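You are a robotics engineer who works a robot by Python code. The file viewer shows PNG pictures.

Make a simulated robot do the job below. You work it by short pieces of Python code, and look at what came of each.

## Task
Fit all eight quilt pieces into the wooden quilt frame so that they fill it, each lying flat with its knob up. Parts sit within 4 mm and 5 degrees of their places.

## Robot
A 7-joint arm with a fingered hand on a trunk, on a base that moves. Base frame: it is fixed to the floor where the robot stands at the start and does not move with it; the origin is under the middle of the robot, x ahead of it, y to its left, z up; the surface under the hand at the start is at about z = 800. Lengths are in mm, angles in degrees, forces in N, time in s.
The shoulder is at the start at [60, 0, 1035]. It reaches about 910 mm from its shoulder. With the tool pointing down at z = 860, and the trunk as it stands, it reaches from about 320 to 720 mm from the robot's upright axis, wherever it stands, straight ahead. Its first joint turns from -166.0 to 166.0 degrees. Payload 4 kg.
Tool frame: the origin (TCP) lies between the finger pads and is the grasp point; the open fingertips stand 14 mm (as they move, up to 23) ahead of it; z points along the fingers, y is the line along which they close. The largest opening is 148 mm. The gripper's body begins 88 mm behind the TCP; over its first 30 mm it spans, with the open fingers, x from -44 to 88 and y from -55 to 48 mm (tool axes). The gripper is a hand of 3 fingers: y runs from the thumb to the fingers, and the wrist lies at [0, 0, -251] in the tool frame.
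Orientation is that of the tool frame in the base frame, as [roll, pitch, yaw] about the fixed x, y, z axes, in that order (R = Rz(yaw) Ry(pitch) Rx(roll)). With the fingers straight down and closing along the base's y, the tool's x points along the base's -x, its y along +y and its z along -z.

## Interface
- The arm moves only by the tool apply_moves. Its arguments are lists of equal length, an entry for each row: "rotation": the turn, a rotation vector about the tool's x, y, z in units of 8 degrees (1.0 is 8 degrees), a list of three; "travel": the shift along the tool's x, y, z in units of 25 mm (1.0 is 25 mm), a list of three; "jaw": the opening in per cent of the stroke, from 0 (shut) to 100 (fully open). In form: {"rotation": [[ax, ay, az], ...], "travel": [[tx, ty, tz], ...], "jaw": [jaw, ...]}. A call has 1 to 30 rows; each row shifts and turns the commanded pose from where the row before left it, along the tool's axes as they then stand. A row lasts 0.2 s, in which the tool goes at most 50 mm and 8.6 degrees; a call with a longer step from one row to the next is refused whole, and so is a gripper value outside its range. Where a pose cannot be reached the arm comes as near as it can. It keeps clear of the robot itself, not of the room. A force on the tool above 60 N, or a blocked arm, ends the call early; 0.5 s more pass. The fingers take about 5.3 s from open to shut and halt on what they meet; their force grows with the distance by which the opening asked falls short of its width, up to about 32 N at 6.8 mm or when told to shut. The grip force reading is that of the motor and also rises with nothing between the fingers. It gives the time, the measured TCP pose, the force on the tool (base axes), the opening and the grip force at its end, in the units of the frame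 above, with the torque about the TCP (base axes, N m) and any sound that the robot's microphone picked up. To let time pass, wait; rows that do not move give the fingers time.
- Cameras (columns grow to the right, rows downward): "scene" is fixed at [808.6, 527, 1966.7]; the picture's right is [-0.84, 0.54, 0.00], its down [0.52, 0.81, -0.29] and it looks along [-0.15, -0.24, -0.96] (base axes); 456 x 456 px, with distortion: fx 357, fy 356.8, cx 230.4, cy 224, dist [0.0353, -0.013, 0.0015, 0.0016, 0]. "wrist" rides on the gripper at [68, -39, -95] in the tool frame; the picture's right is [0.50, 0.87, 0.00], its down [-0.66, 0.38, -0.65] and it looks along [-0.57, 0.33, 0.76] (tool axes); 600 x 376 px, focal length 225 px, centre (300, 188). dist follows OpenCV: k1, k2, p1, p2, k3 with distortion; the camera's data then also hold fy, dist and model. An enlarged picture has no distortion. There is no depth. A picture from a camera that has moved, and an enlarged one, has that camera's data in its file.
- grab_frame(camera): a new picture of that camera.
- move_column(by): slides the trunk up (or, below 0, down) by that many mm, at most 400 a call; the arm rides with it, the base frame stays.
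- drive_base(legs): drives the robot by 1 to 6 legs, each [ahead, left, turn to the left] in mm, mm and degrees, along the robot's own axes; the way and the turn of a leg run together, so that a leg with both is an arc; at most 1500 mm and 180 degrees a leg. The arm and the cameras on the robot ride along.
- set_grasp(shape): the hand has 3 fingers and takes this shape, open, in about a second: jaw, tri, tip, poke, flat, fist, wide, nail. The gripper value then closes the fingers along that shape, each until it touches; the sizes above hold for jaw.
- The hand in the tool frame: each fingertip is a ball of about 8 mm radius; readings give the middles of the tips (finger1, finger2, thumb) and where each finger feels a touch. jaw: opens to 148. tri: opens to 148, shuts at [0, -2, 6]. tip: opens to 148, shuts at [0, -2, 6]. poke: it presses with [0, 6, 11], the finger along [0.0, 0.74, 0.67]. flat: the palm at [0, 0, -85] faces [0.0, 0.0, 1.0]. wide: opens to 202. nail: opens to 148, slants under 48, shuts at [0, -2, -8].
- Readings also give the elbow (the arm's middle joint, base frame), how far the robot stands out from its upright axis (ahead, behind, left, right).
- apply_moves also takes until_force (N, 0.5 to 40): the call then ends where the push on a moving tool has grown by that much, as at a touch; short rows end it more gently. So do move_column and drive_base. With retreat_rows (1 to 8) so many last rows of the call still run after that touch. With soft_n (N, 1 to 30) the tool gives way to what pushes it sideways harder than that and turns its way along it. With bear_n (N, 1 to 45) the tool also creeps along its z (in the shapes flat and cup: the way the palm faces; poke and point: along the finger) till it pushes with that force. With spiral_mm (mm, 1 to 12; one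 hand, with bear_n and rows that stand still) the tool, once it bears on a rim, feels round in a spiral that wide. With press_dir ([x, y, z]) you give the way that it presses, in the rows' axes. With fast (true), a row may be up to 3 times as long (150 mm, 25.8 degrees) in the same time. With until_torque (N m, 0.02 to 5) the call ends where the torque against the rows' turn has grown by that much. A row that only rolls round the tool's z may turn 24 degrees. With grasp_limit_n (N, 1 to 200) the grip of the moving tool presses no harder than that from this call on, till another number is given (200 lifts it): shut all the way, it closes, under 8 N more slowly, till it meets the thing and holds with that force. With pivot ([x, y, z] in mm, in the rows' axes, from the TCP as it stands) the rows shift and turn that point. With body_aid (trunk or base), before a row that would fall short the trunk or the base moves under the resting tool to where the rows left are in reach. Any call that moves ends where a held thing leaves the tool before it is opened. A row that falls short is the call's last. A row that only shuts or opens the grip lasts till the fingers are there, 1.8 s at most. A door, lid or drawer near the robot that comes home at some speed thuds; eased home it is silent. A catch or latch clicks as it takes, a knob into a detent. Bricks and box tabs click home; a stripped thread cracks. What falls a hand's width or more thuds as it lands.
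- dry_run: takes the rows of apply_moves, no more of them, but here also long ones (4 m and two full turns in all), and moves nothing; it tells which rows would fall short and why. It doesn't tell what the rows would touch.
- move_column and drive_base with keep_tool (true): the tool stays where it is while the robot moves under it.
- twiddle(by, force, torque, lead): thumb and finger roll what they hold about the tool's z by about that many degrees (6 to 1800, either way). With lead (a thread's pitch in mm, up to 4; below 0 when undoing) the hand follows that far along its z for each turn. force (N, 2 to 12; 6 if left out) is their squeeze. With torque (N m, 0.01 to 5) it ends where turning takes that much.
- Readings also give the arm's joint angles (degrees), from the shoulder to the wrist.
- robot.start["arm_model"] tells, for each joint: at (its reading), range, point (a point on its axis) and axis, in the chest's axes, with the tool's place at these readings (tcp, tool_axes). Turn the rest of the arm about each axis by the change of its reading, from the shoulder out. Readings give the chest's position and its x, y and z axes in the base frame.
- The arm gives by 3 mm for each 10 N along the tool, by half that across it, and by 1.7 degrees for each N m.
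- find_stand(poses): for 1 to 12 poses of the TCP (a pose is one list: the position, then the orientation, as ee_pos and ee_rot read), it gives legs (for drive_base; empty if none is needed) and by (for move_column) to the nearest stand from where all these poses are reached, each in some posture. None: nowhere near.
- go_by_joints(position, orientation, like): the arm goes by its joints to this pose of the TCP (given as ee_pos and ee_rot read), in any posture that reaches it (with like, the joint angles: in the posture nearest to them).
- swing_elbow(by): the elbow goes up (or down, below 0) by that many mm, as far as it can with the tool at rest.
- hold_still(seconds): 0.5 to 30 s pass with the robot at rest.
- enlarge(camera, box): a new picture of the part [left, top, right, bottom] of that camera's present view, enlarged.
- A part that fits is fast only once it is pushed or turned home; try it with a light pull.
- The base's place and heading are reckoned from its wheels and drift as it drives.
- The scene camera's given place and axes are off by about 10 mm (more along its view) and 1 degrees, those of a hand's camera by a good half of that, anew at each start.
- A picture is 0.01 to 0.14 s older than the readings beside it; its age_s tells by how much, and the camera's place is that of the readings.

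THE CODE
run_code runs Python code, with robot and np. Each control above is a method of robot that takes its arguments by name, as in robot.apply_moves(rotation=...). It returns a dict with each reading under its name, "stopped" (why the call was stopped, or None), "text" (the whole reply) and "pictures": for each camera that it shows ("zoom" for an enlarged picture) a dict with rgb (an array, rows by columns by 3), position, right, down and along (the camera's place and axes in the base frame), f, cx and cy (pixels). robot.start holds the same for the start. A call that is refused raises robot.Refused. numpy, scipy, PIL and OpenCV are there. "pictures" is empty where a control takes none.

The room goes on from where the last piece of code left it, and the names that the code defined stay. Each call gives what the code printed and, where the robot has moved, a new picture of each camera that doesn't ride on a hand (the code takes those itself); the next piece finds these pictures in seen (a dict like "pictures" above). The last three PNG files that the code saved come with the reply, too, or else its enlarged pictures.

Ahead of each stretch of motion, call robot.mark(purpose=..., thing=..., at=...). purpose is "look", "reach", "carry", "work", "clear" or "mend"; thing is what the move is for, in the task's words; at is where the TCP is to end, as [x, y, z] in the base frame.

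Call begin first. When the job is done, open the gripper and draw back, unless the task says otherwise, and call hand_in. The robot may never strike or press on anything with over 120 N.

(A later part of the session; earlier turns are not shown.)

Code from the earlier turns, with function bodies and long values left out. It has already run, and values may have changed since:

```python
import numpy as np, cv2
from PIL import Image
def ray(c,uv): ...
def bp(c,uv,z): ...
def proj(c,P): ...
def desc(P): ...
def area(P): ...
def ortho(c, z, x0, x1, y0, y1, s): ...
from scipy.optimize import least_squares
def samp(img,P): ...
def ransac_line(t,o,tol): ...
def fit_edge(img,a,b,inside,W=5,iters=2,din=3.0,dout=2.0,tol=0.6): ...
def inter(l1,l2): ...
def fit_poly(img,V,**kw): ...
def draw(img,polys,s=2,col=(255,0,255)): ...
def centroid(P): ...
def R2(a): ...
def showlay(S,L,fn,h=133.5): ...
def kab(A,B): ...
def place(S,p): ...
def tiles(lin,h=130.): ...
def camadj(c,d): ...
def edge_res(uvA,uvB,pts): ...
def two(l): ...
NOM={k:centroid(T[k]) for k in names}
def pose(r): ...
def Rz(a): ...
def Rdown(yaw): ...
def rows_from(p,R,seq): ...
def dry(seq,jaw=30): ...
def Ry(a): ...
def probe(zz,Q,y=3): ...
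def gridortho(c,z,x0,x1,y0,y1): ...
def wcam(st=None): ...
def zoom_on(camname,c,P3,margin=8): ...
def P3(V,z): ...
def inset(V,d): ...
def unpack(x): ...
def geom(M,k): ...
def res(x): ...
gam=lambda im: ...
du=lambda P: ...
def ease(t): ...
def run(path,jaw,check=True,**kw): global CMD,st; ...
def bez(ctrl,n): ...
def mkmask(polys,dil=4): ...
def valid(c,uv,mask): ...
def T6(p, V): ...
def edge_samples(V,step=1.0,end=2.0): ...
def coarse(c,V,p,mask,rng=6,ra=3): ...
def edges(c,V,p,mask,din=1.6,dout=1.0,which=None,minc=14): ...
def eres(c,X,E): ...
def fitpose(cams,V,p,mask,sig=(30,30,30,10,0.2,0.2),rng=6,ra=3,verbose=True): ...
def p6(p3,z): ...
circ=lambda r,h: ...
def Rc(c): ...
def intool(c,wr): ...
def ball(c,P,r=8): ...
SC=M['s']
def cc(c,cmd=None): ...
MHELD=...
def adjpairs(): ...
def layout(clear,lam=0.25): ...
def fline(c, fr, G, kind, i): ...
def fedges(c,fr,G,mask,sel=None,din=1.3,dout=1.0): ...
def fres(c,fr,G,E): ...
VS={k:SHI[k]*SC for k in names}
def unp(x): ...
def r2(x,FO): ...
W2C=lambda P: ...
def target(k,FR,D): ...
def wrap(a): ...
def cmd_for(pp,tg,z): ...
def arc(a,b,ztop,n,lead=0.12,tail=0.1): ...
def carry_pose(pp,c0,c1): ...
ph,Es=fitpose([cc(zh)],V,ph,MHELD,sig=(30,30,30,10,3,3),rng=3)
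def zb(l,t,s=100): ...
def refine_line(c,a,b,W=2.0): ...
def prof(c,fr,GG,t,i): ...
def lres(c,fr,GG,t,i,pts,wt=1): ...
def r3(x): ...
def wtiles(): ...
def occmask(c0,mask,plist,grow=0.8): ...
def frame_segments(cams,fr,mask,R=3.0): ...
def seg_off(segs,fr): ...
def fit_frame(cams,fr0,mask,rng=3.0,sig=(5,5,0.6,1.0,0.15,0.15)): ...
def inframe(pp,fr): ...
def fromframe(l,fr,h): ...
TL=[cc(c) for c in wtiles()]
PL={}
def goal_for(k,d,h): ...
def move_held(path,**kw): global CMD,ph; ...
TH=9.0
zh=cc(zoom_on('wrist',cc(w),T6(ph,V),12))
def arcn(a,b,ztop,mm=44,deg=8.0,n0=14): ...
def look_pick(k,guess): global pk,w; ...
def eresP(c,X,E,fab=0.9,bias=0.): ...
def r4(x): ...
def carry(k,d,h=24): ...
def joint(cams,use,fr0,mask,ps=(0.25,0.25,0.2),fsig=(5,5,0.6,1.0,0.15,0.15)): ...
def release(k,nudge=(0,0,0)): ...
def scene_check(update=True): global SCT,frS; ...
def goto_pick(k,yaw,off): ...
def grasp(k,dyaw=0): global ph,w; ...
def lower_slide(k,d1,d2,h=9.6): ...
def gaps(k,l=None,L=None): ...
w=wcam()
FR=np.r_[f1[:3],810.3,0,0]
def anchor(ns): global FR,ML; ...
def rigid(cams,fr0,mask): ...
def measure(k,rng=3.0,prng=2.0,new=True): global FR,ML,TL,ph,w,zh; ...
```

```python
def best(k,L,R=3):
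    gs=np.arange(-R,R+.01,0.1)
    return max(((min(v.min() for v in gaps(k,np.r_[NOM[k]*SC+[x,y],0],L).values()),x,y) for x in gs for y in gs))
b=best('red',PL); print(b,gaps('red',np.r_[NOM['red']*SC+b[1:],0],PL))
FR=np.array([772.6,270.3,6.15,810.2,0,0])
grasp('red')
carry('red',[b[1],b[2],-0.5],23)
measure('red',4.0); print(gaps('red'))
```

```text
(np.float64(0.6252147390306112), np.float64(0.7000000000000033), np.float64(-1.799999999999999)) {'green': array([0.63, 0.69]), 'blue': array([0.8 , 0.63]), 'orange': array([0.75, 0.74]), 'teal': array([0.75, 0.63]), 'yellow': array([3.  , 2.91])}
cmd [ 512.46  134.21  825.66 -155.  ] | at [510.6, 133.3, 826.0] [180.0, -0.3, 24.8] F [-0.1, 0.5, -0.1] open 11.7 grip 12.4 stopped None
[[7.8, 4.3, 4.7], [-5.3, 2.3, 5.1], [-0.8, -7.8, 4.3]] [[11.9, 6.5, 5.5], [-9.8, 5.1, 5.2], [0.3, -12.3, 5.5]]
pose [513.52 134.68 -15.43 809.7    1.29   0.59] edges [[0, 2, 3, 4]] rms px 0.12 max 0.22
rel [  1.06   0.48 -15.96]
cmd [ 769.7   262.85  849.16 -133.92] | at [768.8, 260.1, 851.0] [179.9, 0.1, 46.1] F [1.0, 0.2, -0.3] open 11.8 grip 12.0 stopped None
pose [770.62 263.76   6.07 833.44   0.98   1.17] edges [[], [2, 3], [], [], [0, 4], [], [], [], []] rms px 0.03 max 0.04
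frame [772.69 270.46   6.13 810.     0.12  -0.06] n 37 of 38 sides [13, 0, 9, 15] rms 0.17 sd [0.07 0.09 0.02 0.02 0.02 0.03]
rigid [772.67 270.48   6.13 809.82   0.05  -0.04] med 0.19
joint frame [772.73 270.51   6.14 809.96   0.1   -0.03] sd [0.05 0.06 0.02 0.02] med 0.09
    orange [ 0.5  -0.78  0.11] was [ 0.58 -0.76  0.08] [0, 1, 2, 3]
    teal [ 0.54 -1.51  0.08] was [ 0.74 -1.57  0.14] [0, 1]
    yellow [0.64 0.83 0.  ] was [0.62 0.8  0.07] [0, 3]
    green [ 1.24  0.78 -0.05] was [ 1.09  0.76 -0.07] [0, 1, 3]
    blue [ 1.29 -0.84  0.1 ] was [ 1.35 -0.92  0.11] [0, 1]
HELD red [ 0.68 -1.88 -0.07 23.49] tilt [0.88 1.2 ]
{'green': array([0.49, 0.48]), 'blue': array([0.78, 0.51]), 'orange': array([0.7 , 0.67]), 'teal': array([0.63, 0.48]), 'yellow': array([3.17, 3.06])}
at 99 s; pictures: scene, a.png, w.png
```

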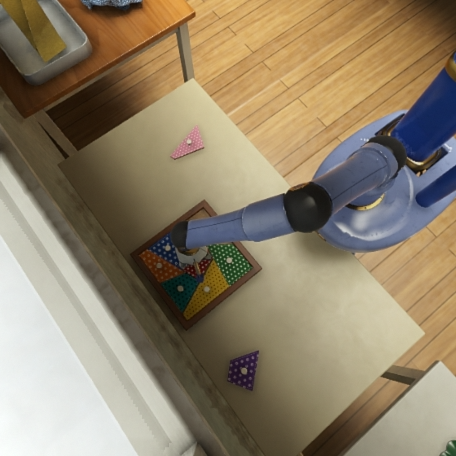

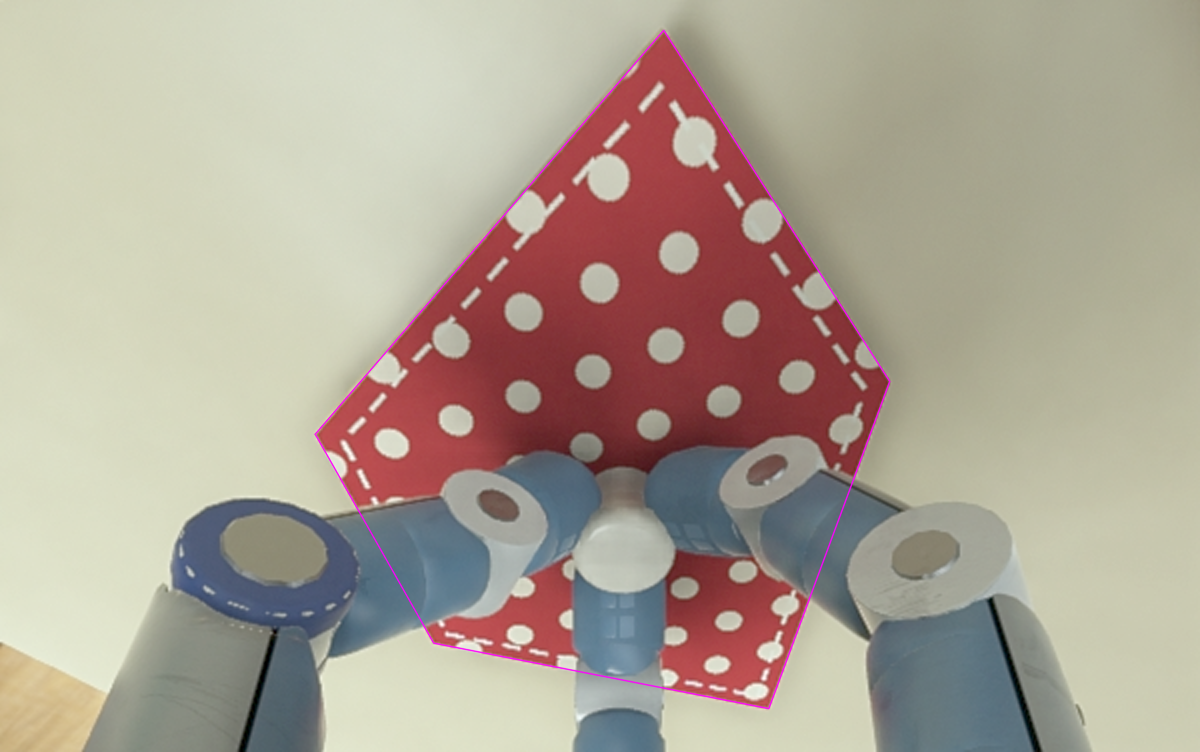

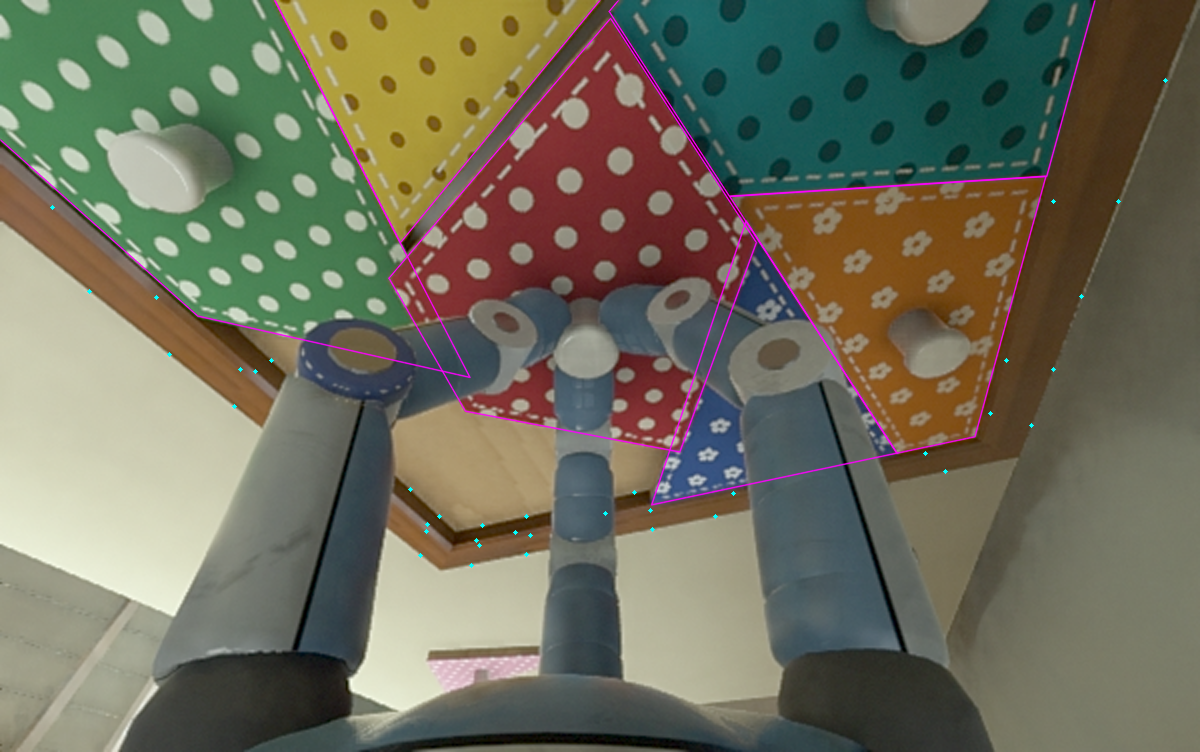

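```python
g=goal_for('red',np.array([0.85,-1.8,-0.07]),19.6)
move_held([g+[0,0,1.2,0],g])
measure('red',1.5); gp=gaps('red'); print(gp)
if min(v.min() for v in gp.values())>0.0:
    g=goal_for('red',np.array([0.9,-1.8,0]),11.5); g2=goal_for('red',np.array([0.55,0.9,0]),9.7)
    move_held([g+[0,0,5.5,0],g+[0,0,2.5,0],g,g2],until_force=5)
    measure('red',1.5); print(gaps('red'))
```

```text
cmd [ 769.87  262.95  845.27 -133.92] | at [768.8, 262.0, 846.7] [179.9, 0.0, 46.0] F [-0.2, 0.3, -0.1] open 11.7 grip 12.1 stopped None
pose [770.72 263.86   5.97 829.59   1.06   1.19] edges [[], [2, 3], [], [], [0, 4], [], [], [], []] rms px 0.08 max 0.12
rigid [772.52 270.49   6.08 809.8    0.04   0.01] med 0.21
joint frame [772.58 270.54   6.1  809.98   0.08   0.02] sd [0.05 0.05 0.02 0.03] med 0.09
    orange [ 0.48 -0.8   0.1 ] was [ 0.58 -0.76  0.08] [0, 1, 2, 3]
    teal [ 0.5  -1.53  0.08] was [ 0.74 -1.57  0.14] [0, 1]
    yellow [0.66 0.8  0.01] was [0.62 0.8  0.07] [0, 3]
    green [ 1.27  0.77 -0.06] was [ 1.09  0.76 -0.07] [0, 1, 3]
    blue [ 1.23 -0.76  0.08] was [ 1.35 -0.92  0.11] [0, 1, 2]
HELD red [ 0.92 -1.85 -0.12 19.63] tilt [0.98 1.18]
{'green': array([0.73, 0.67]), 'blue': array([0.52, 0.21]), 'orange': array([0.44, 0.41]), 'teal': array([0.34, 0.16]), 'yellow': array([3.25, 3.07])}
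cmd [ 769.2   265.66  835.35 -133.8 ] | at [768.0, 263.8, 836.7] [179.9, 0.0, 46.0] F [-0.6, -0.7, -0.6] open 10.9 grip 12.4 stopped None
pose [770.06 267.2    6.58 823.14   3.23  -1.48] edges [[], [2, 3], [], [], [0, 4], [], [], [], []] rms px 0.94 max 2.36
rigid [772.69 270.44   6.11 809.5    0.07   0.04] med 0.18
joint frame [772.7  270.57   6.1  809.71   0.09   0.02] sd [0.06 0.06 0.02 0.03] med 0.09
    orange [ 0.5  -0.77  0.11] was [ 0.58 -0.76  0.08] [0, 1, 2, 3]
    teal [ 0.47 -1.49  0.08] was [ 0.74 -1.57  0.14] [0, 1]
    yellow [0.64 0.79 0.04] was [0.62 0.8  0.07] [0]
    green [ 1.26  0.75 -0.06] was [ 1.09  0.76 -0.07] [0, 1, 3]
    blue [ 1.24 -0.72  0.07] was [ 1.35 -0.92  0.11] [0, 1, 2]
HELD red [ 0.5   1.51  0.48 13.43] tilt [ 3.14 -1.5 ]
{'green': array([-0.44,  0.07]), 'blue': array([1.77, 2.38]), 'orange': array([-0.45, -0.41]), 'teal': array([-0.51, -0.14]), 'yellow': array([-0.58,  0.06])}
at 101 s; pictures: scene, w.png
```

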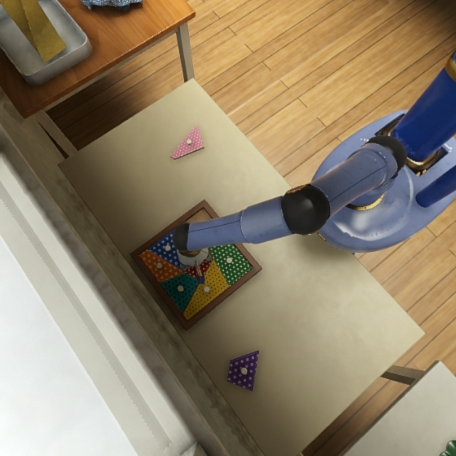

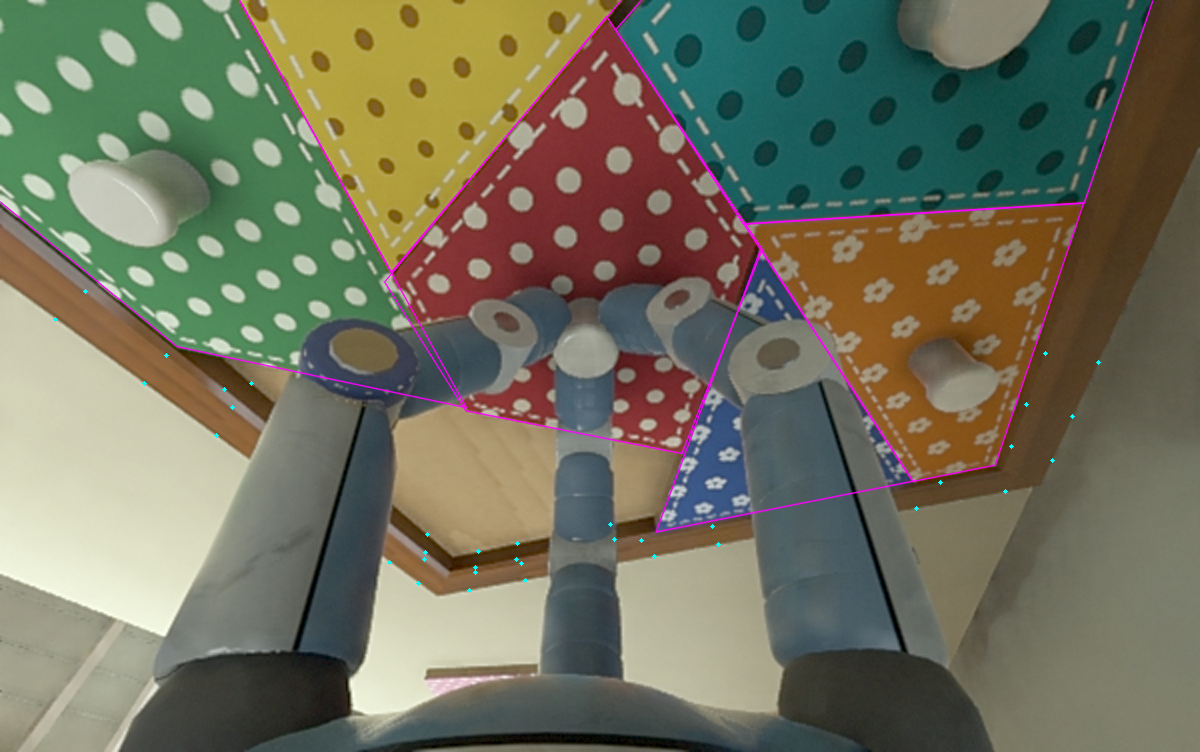

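```python
ph=fromframe(np.r_[NOM['red']*SC+[0.5,0.8],0],FR,9.9)
release('red',(0,0,-0.4))
goto_pick('purple',-110,np.array([-3,0.]))
scene_check()
```

```text
cmd [ 769.2   265.66  837.45 -133.8 ] | at [768.8, 264.5, 838.7] [179.9, 0.0, 46.0] F [0.5, 0.7, -0.9] open 40.3 grip 0.0 stopped None
cmd [ 819.74  624.08  865.   -110.  ] | at [819.8, 622.7, 866.0] [179.9, -0.3, 69.7] F [0.2, -0.8, -0.4] open 40.4 grip 0.0 stopped None
pose [820.4  624.37 345.43 807.04  -0.01  -0.08] edges [[0, 1, 2, 3]] rms px 0.12 max 0.24
guess [819.74 624.08 345.39 807.     0.     0.  ]
frame [775.23 271.21   6.2  810.1   -0.2   -0.01] n 183 of 195 sides [53, 40, 50, 40] rms 0.28 sd [0.02 0.03 0.01 0.12 0.05 0.02]
joint frame [775.19 271.22   6.2  810.15  -0.2   -0.01] sd [0.02 0.03 0.01 0.08] med 0.13
    orange [ 0.6  -0.74  0.06] was [ 0.58 -0.76  0.08] [0, 1, 2, 3]
    teal [ 0.73 -1.59  0.14] was [ 0.74 -1.57  0.14] [0, 1, 2, 3]
    yellow [0.59 0.8  0.07] was [0.62 0.8  0.07] [0, 1, 2, 3]
    green [ 1.09  0.7  -0.02] was [ 1.09  0.76 -0.07] [0, 1, 2, 3]
    blue [ 1.34 -0.83  0.16] was [ 1.35 -0.92  0.11] [0, 1, 2]
    red [0.56 0.94 0.45] was [0.5 0.8 0. ] [0, 1, 2, 3, 4]
at 106 s; pictures: scene, a.png, s.png
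```

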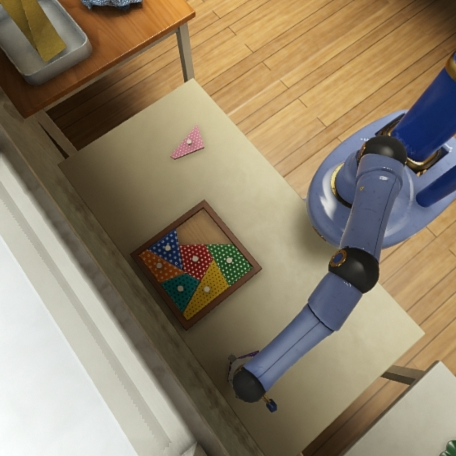

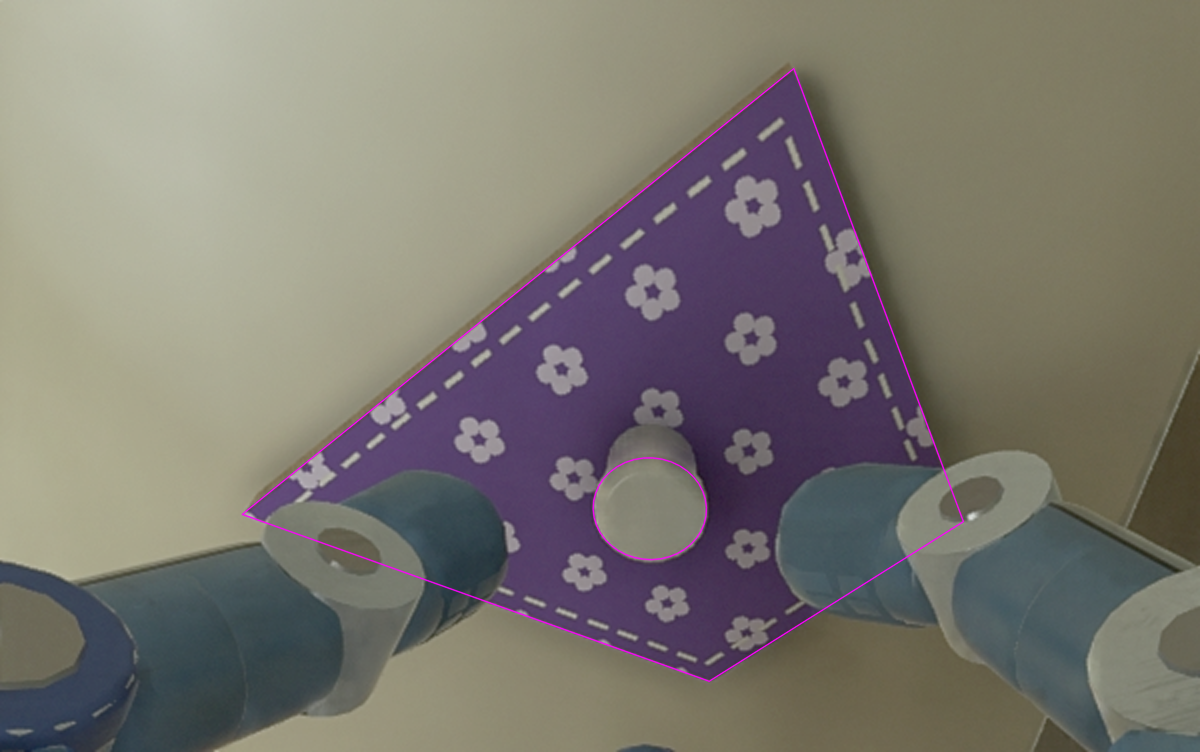

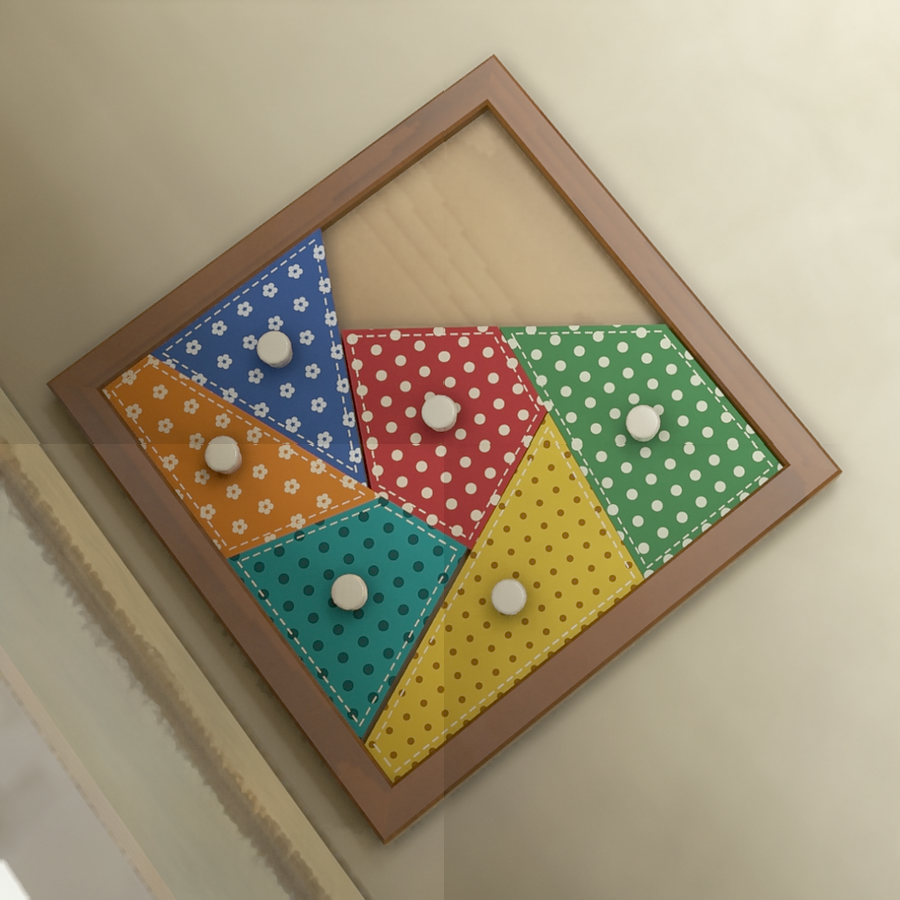

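```python
print(gaps('purple',np.r_[NOM['purple']*SC+[-4,1.8],0],PL),gaps('purple',np.r_[NOM['purple']*SC+[2.1,-0.75],0],PL))
FR=np.array([772.6,270.2,6.11,810.0,0,0])
grasp('purple')
carry('purple',[-4,1.8,-0.5],23.5)
measure('purple',4.0); print(gaps('purple'))
```

```text
{'wall[ 0. -1.]': array([2.51, 2.51]), 'red': array([3.1, 2.5]), 'blue': array([6.73, 6.57])} {'wall[ 0. -1.]': array([-0.04, -0.04]), 'red': array([1.41, 0.83]), 'blue': array([ 0.13, -0.03])}
cmd [ 820.58  623.83  824.84 -110.  ] | at [820.1, 621.3, 826.9] [179.9, -0.3, 69.7] F [0.4, -0.4, 0.1] open 13.5 grip 8.5 stopped None
[[7.1, 2.8, 4.5], [-6.8, 3.2, 4.0], [0.5, -9.4, 4.1]] [[12.1, 6.3, 5.0], [-10.6, 6.6, 4.7], [-0.1, -13.7, 4.3]]
pose [820.47 623.89 347.   808.59  -1.58  -0.37] edges [[0, 1, 2, 3]] rms px 0.06 max 0.10
rel [ -0.11   0.06 -16.25]
cmd [731.72 176.43 849.75 -91.39] | at [730.6, 174.8, 851.0] [179.9, 0.0, 88.3] F [-0.4, -0.5, 0.5] open 12.9 grip 8.3 stopped None
pose [731.02 176.46 366.5  833.77  -1.46   0.2 ] edges [[], [0, 1], [], [], [0, 1, 2, 3], [], [], [], []] rms px 0.09 max 0.14
frame [773.62 270.06   6.12 810.19   0.03   0.01] n 23 of 24 sides [12, 0, 7, 4] rms 0.13 sd [0.08 0.1  0.03 0.08 0.04 0.04]
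rigid [773.64 269.92   6.13 810.08   0.11   0.01] med 0.19
joint frame [773.6  269.93   6.11 810.2    0.08  -0.  ] sd [0.05 0.06 0.03 0.06] med 0.11
    orange [ 0.53 -0.81  0.08] was [ 0.6  -0.74  0.06] [1, 2, 3]
    teal [ 0.74 -1.55  0.1 ] was [ 0.73 -1.59  0.14] [1]
    yellow [0.59 0.8  0.07] was [0.59 0.8  0.07] []
    green [1.17 0.67 0.07] was [ 1.09  0.7  -0.02] [0, 3]
    blue [ 1.23 -0.77  0.09] was [ 1.34 -0.83  0.16] [0, 1, 2]
    red [0.43 0.87 0.5 ] was [0.56 0.94 0.45] [0, 1, 3, 4]
HELD purple [-5.52  2.27  0.4  23.7 ] tilt [-1.54  0.2 ]
{'wall[ 0. -1.]': array([3.18, 2.54]), 'red': array([3.31, 3.18]), 'blue': array([7.95, 8.25])}
at 114 s; pictures: scene, a.png, w.png
```

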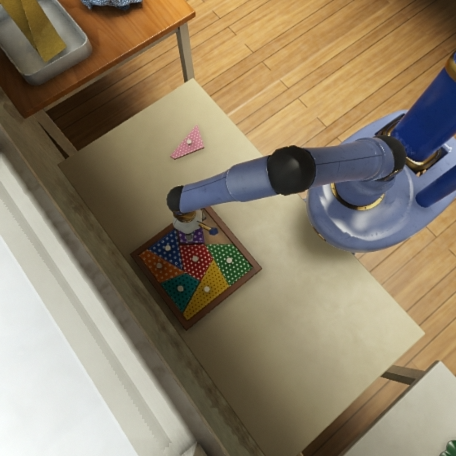

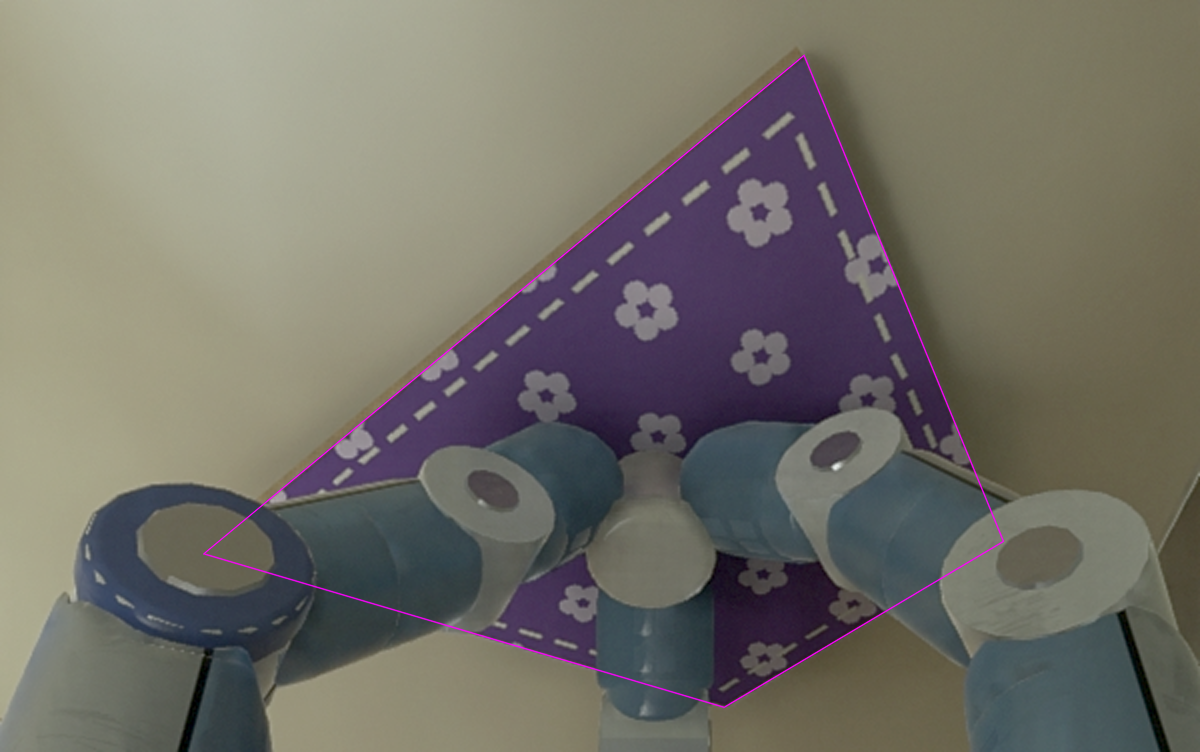

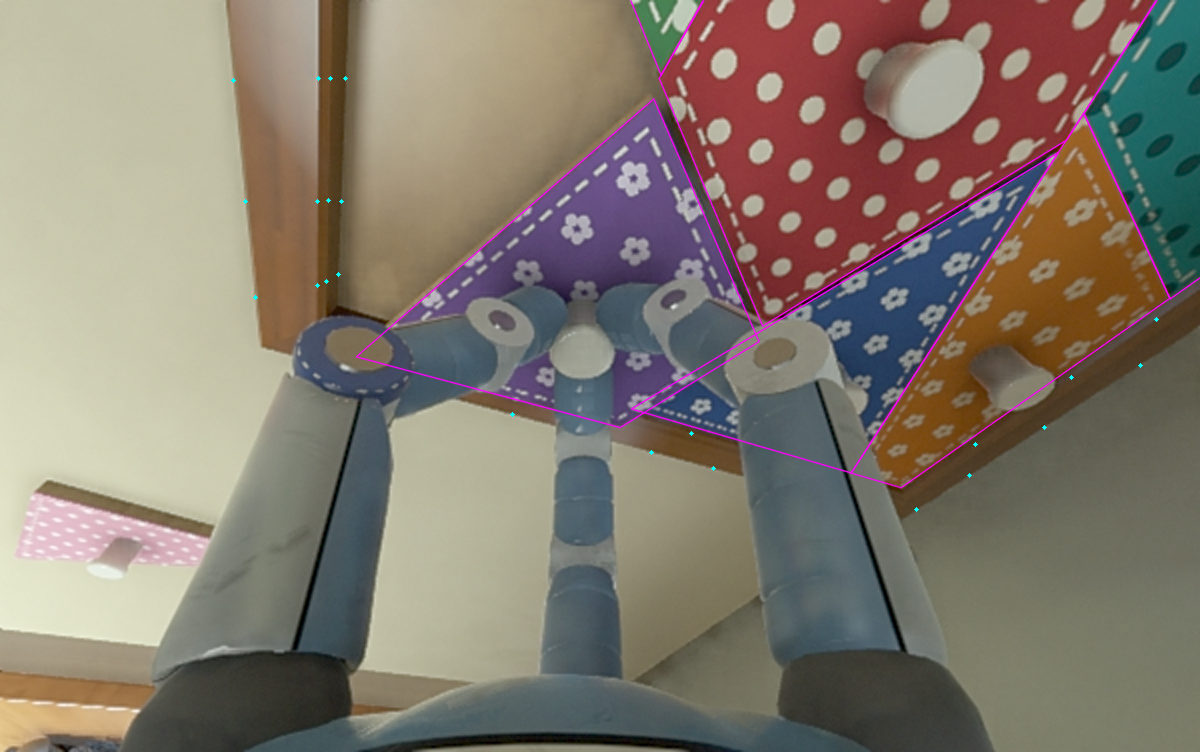

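```python
lower_slide('purple',[-4,1.8,0],[2.5,-1.1,0],9.8); print(gaps('purple'))
```

```text
cmd [740.05 173.95 835.85 -91.79] | at [738.8, 172.9, 835.6] [180.0, 0.0, 88.3] F [0.1, 0.7, 0.1] open 13.3 grip 8.5 stopped None
pose [738.91 174.7  366.54 822.08   1.64   1.13] edges [[], [0, 1], [], [], [0, 1, 2, 3], [], [], [], []] rms px 0.42 max 1.06
rigid [774.15 269.52   6.05 810.27   0.08   0.04] med 0.13
joint frame [774.11 269.33   6.13 810.33   0.06  -0.  ] sd [0.09 0.07 0.03 0.06] med 0.08
    orange [ 0.48 -0.76  0.  ] was [ 0.6  -0.74  0.06] [1, 2, 3]
    teal [ 0.73 -1.46  0.06] was [ 0.73 -1.59  0.14] [1, 2]
    yellow [0.59 0.8  0.07] was [0.59 0.8  0.07] []
    green [ 1.09  0.7  -0.02] was [ 1.09  0.7  -0.02] []
    blue [ 1.15 -0.76  0.01] was [ 1.34 -0.83  0.16] [0, 1, 2]
    red [0.46 0.98 0.45] was [0.56 0.94 0.45] [4]
HELD purple [ 1.65  0.33  0.42 11.85] tilt [1.58 1.13]
{'wall[ 0. -1.]': array([1.25, 0.59]), 'red': array([0.55, 0.5 ]), 'blue': array([0.49, 0.9 ])}
at 115 s; pictures: scene, w.png
```

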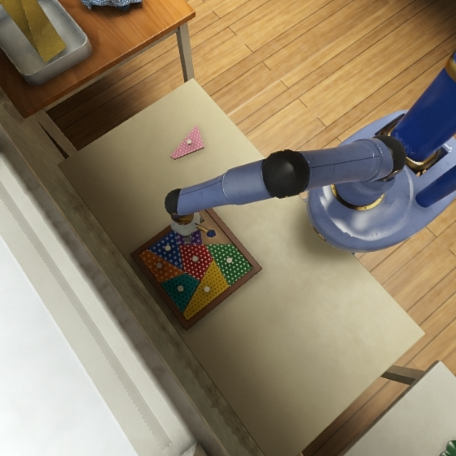

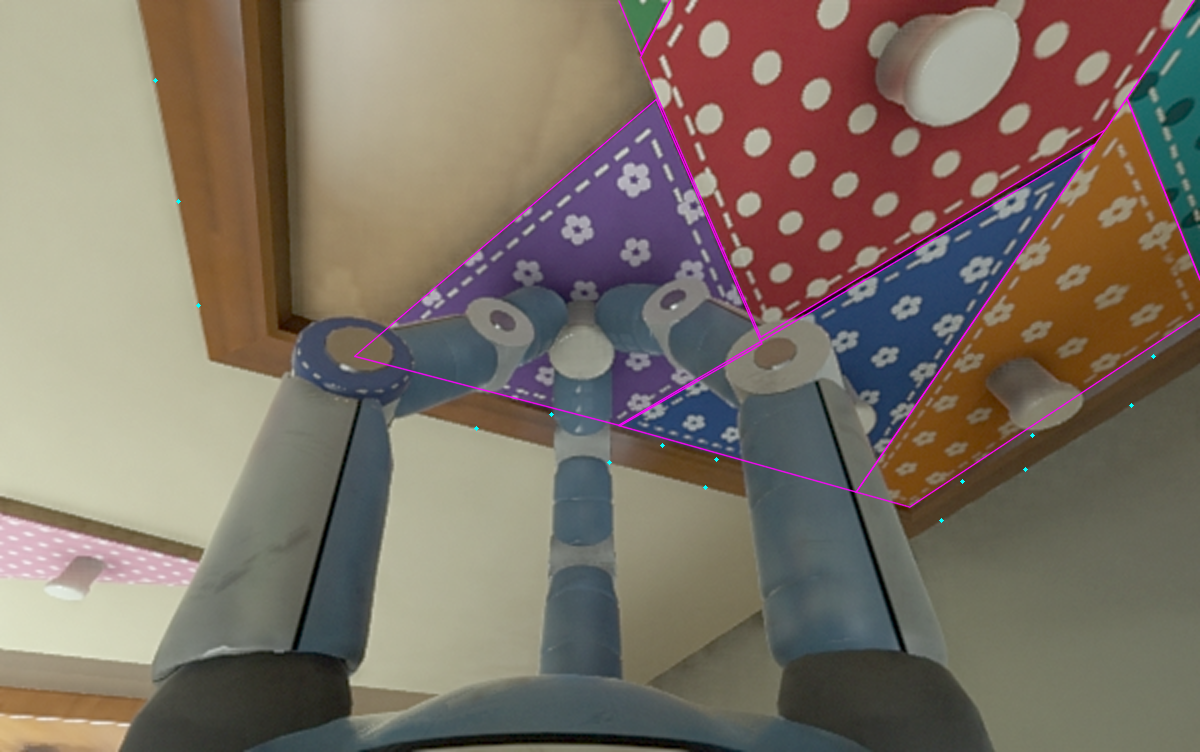

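```python
ph=fromframe(np.r_[NOM['purple']*SC+[1.8,-0.5],0],FR,9.7)
release('purple',(0.3,-0.2,-0.2))
goto_pick('pink',-38,np.array([-3,-2.5]))
scene_check()
b=best('pink',PL); print(b,gaps('pink',np.r_[NOM['pink']*SC+b[1:],0],PL))
```

```text
cmd [740.37 173.78 838.15 -91.79] | at [739.6, 172.9, 838.8] [179.9, 0.0, 88.3] F [-0.6, -0.2, -0.6] open 40.9 grip 0.1 stopped None
cmd [ 570.97 -111.95  865.    -38.  ] | at [568.7, -112.9, 864.5] [179.9, 0.2, 142.0] F [0.6, -0.1, -0.1] open 40.9 grip 0.0 stopped None
pose [ 571.83 -111.19 -248.29  808.27    0.     -0.03] edges [[0, 1, 2, 3]] rms px 0.09 max 0.16
guess [ 570.97 -111.95 -248.15  807.      0.      0.  ]
frame [775.22 271.22   6.2  810.12  -0.18  -0.01] n 181 of 195 sides [51, 40, 50, 40] rms 0.31 sd [0.02 0.03 0.01 0.13 0.05 0.02]
joint frame [775.19 271.21   6.21 810.17  -0.23  -0.01] sd [0.02 0.03 0.01 0.07] med 0.11
    orange [ 0.76 -0.71 -0.07] was [ 0.6  -0.74  0.06] [0, 1, 2, 3]
    teal [ 0.75 -1.48  0.06] was [ 0.73 -1.59  0.14] [0, 1, 2, 3]
    yellow [0.61 0.8  0.06] was [0.59 0.8  0.07] [0, 1, 2, 3]
    green [ 1.1   0.72 -0.02] was [ 1.09  0.7  -0.02] [0, 1, 2, 3]
    blue [ 1.61 -0.86  0.12] was [ 1.34 -0.83  0.16] [0, 1, 2]
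    red [0.55 0.94 0.4 ] was [0.56 0.94 0.45] [0, 1, 2, 3, 4]
    purple [ 2.53 -0.84 -0.05] was [ 2.1 -0.7  0. ] [0, 1, 2, 3]
(np.float64(1.0061680933536081), np.float64(0.30000000000000293), np.float64(0.30000000000000293)) {'wall[ 0. -1.]': array([1.01, 1.01]), 'wall[-1.  0.]': array([1.01, 1.01]), 'green': array([1.39, 1.42]), 'red': array([1.09, 1.05]), 'purple': array([3.04, 3.14])}
at 121 s; pictures: scene, a.png, s.png
```

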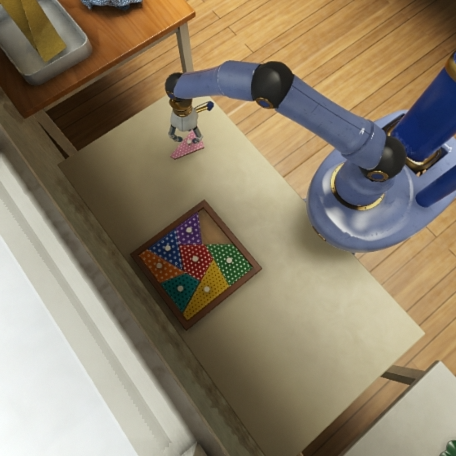

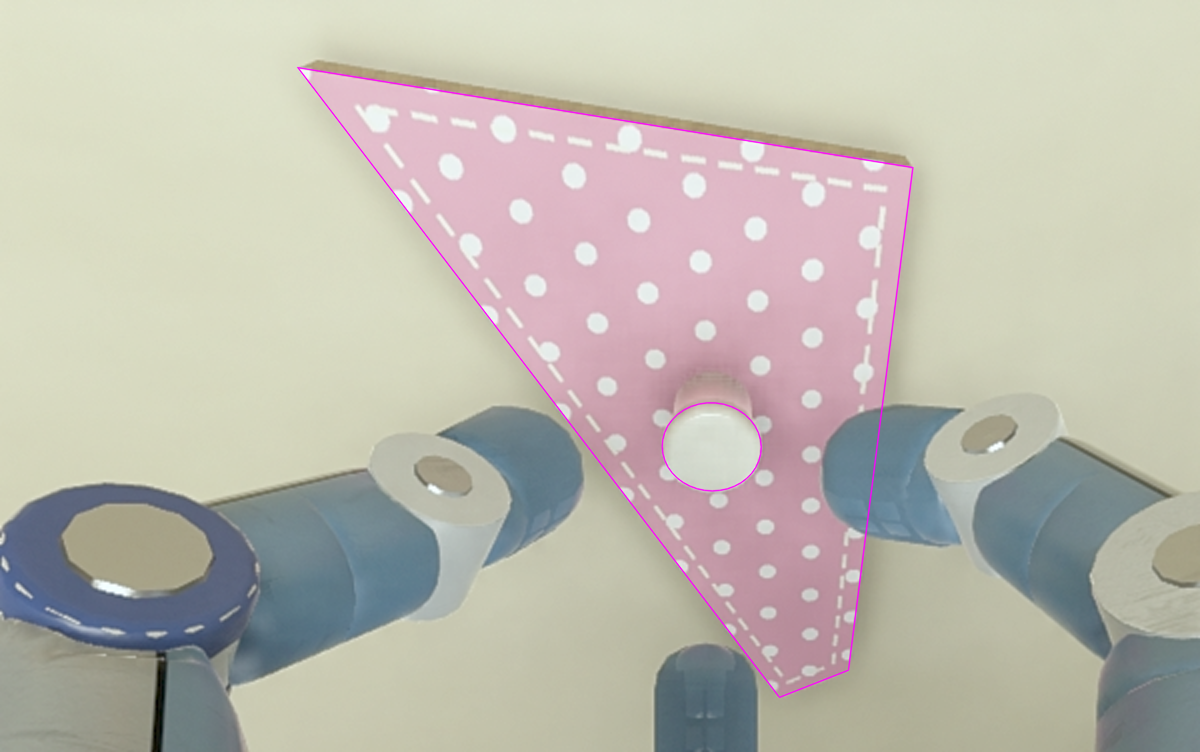

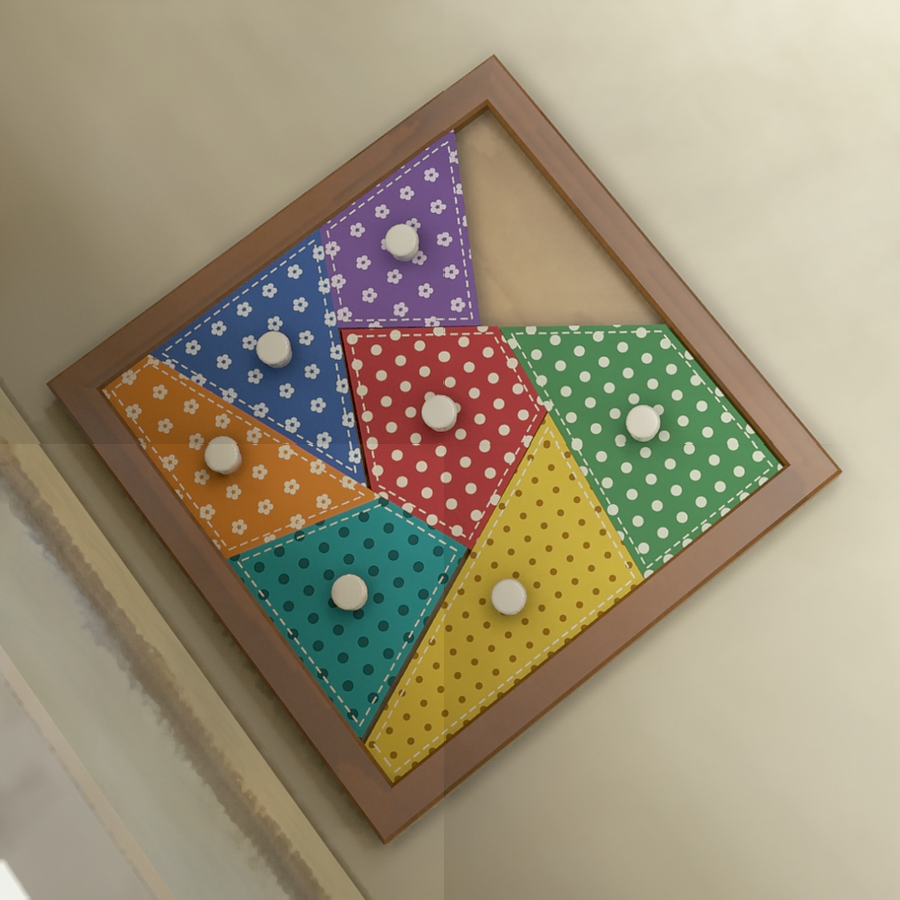

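```python
FR=np.array([773.2,270.0,6.11,810.2,0,0])
grasp('pink')
carry('pink',[0.3,0.2,-0.6],24)
measure('pink',4.0); print(gaps('pink'))
```

```text
cmd [ 572.4  -111.2   826.07  -38.  ] | at [568.9, -111.7, 826.4] [179.9, 0.2, 142.0] F [-0.2, 0.1, 0.3] open 14.1 grip 12.1 stopped None
[[7.6, 3.5, 3.8], [-4.3, 3.5, 3.3], [0.6, -9.5, 4.0]] [[11.5, 6.1, 5.1], [-10.1, 5.6, 4.9], [-0.3, -13.9, 4.7]]
pose [ 571.44 -111.23 -247.8   810.14   -0.72    0.82] edges [[0, 1, 2, 3]] rms px 0.03 max 0.06
rel [ -0.96  -0.03 -15.93]
cmd [ 676.44  208.09  850.13 -144.69] | at [675.3, 206.8, 851.1] [-180.0, -0.1, 35.3] F [-0.4, 0.3, -0.6] open 13.4 grip 12.5 stopped None
pose [ 676.57  209.23 -354.23  834.3     1.03    0.66] edges [[0, 3], [0, 1], [], [], [1, 2, 3], [], [], [], []] rms px 0.06 max 0.15
frame [770.79 268.     6.4  807.69  -0.26  -0.12] n 16 of 16 sides [6, 0, 0, 10] rms 0.13 sd [0.23 0.51 0.06 0.42 0.09 0.06]
rigid [772.02 269.84   6.2  809.95   0.17   0.02] med 0.17
joint frame [771.98 269.79   6.23 809.9    0.1    0.05] sd [0.06 0.12 0.05 0.09] med 0.10
    orange [ 0.76 -0.71 -0.07] was [ 0.76 -0.71 -0.07] []
    teal [ 0.75 -1.48  0.06] was [ 0.75 -1.48  0.06] []
    yellow [0.61 0.8  0.06] was [0.61 0.8  0.06] []
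    green [ 1.16  0.83 -0.03] was [ 1.1   0.72 -0.02] [0, 1, 3]
    blue [ 1.68 -0.67  0.09] was [ 1.61 -0.86  0.12] [1, 2]
    red [0.47 0.35 0.12] was [0.55 0.94 0.4 ] [0, 1, 4]
    purple [ 2.45 -0.65 -0.09] was [ 2.53 -0.84 -0.05] [1, 2, 3]
HELD pink [ 1.33  0.77 -0.46 24.42] tilt [0.93 0.61]
{'wall[ 0. -1.]': array([1.53, 1.69]), 'wall[-1.  0.]': array([1.4 , 2.68]), 'green': array([ 0.66, -0.01]), 'red': array([-0.09, -0.16]), 'purple': array([2.75, 2.01])}
at 130 s; pictures: scene, a.png, w.png
```

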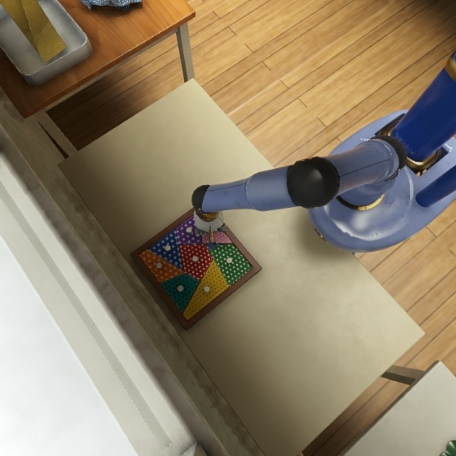

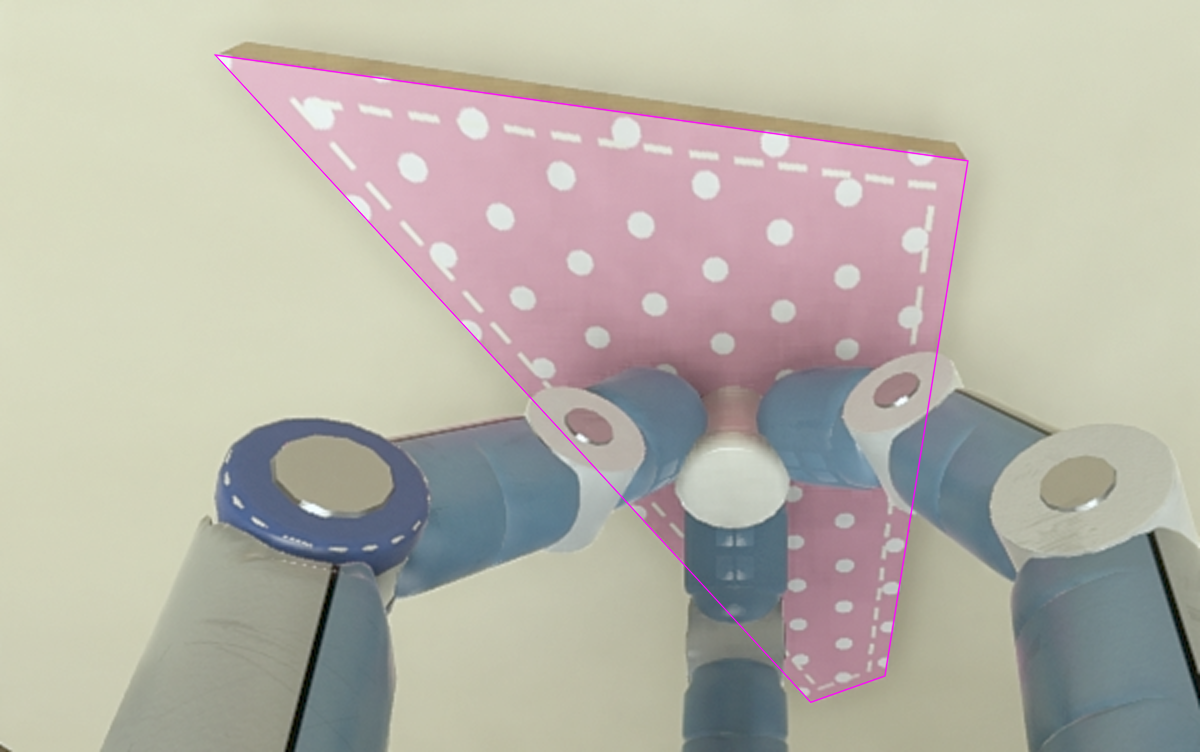

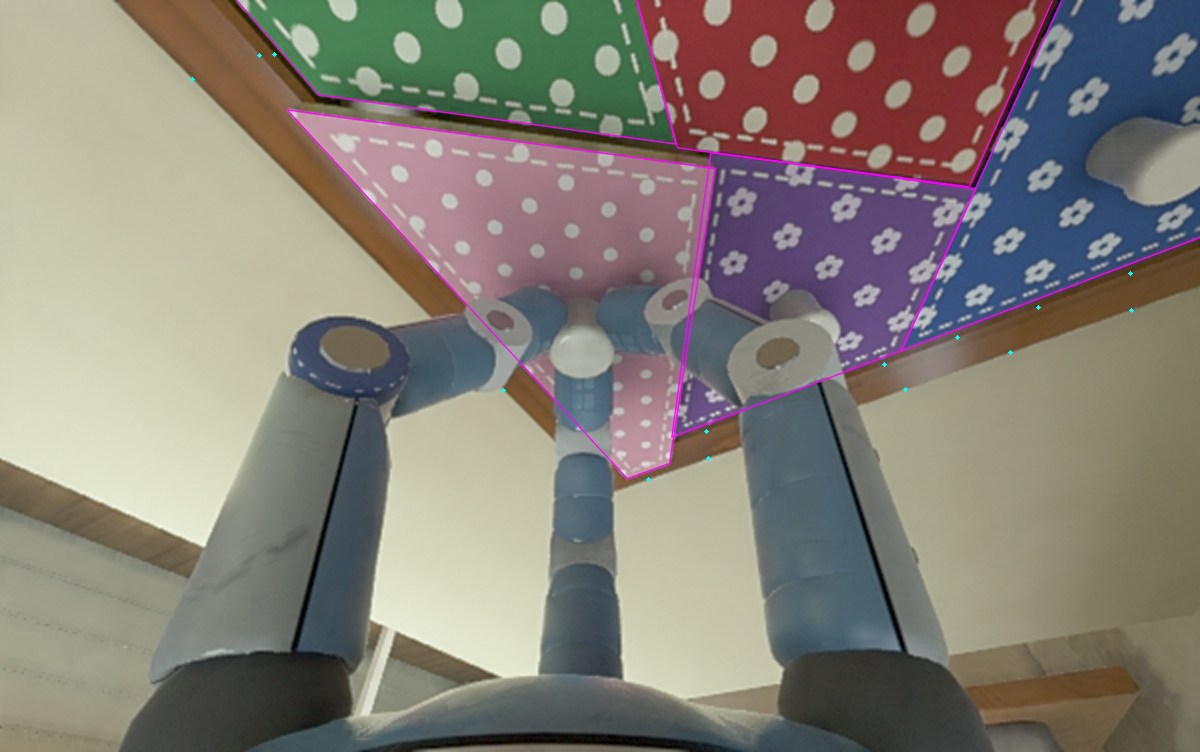

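```python
g=goal_for('pink',np.array([0.4,0.05,0]),21.0)
move_held([g+[0,0,1.2,0],g])
measure('pink',1.5); gp=gaps('pink'); print(gp)
if min(v.min() for v in gp.values())>0.1:
    g=goal_for('pink',np.array([0.4,0.05,0]),9.7)
    move_held([g+[0,0,8,0],g+[0,0,5,0],g+[0,0,2,0],g],until_force=5); ph_pred=ph.copy()
    measure('pink',1.5); print(gaps('pink'),inframe(ph_pred,FR))
```

```text
cmd [ 675.6   207.28  846.71 -144.23] | at [675.1, 207.4, 847.5] [179.9, 0.0, 35.7] F [0.4, -0.1, 0.5] open 13.4 grip 12.1 stopped None
pose [ 675.72  208.44 -353.84  830.88    1.02    0.57] edges [[0, 3], [0, 1], [], [], [1, 2, 3], [], [], [], []] rms px 0.07 max 0.16
rigid [772.34 269.14   6.05 810.76   0.13  -0.03] med 0.18
joint frame [772.3  269.08   6.07 810.74   0.07  -0.01] sd [0.06 0.11 0.05 0.08] med 0.07
    orange [ 0.76 -0.71 -0.07] was [ 0.76 -0.71 -0.07] []
    teal [ 0.75 -1.48  0.06] was [ 0.75 -1.48  0.06] []
    yellow [0.61 0.8  0.06] was [0.61 0.8  0.06] []
    green [ 1.18  0.81 -0.04] was [ 1.1   0.72 -0.02] [0, 1, 3]
    blue [ 1.68 -0.65  0.1 ] was [ 1.61 -0.86  0.12] [1, 2]
    red [0.47 0.36 0.11] was [0.55 0.94 0.4 ] [0, 1, 4]
    purple [ 2.46 -0.64 -0.08] was [ 2.53 -0.84 -0.05] [1, 2, 3]
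HELD pink [ 0.31  0.51  0.09 20.22] tilt [0.95 0.58]
{'wall[ 0. -1.]': array([1.2 , 1.17]), 'wall[-1.  0.]': array([1.14, 0.9 ]), 'green': array([1.29, 1.49]), 'red': array([0.49, 0.49]), 'purple': array([2.83, 3.17])}
cmd [ 675.73  206.84  836.19 -144.32] | at [675.9, 206.1, 836.7] [179.9, 0.0, 35.7] F [0.4, -0.4, -0.2] open 13.4 grip 11.9 stopped None
pose [ 675.86  208.04 -353.73  820.41    1.07    0.46] edges [[0, 3], [0, 1], [], [], [1, 2, 3], [], [], [], []] rms px 0.05 max 0.12
rigid [771.78 269.81   6.22 810.5    0.21  -0.09] med 0.20
joint frame [771.68 269.69   6.28 810.32   0.1   -0.08] sd [0.07 0.1  0.04 0.08] med 0.08
    orange [ 0.76 -0.71 -0.07] was [ 0.76 -0.71 -0.07] []
    teal [ 0.75 -1.48  0.06] was [ 0.75 -1.48  0.06] []
    yellow [0.61 0.8  0.06] was [0.61 0.8  0.06] []
    green [1.13 0.71 0.06] was [ 1.1   0.72 -0.02] [1, 3]
    blue [ 1.75 -0.67  0.05] was [ 1.61 -0.86  0.12] [1, 2]
    red [0.56 0.34 0.12] was [0.55 0.94 0.4 ] [0, 1, 4]
    purple [ 2.51 -0.64 -0.12] was [ 2.53 -0.84 -0.05] [0, 1, 2, 3]
HELD pink [ 0.78 -0.21 -0.01 10.32] tilt [0.97 0.53]
{'wall[ 0. -1.]': array([0.5, 0.5]), 'wall[-1.  0.]': array([1.48, 1.5 ]), 'green': array([1.62, 1.52]), 'red': array([0.85, 0.83]), 'purple': array([2.19, 2.4 ])} [-101.98  -50.82   -0.21   10.27]
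at 132 s; pictures: scene, w.png
```

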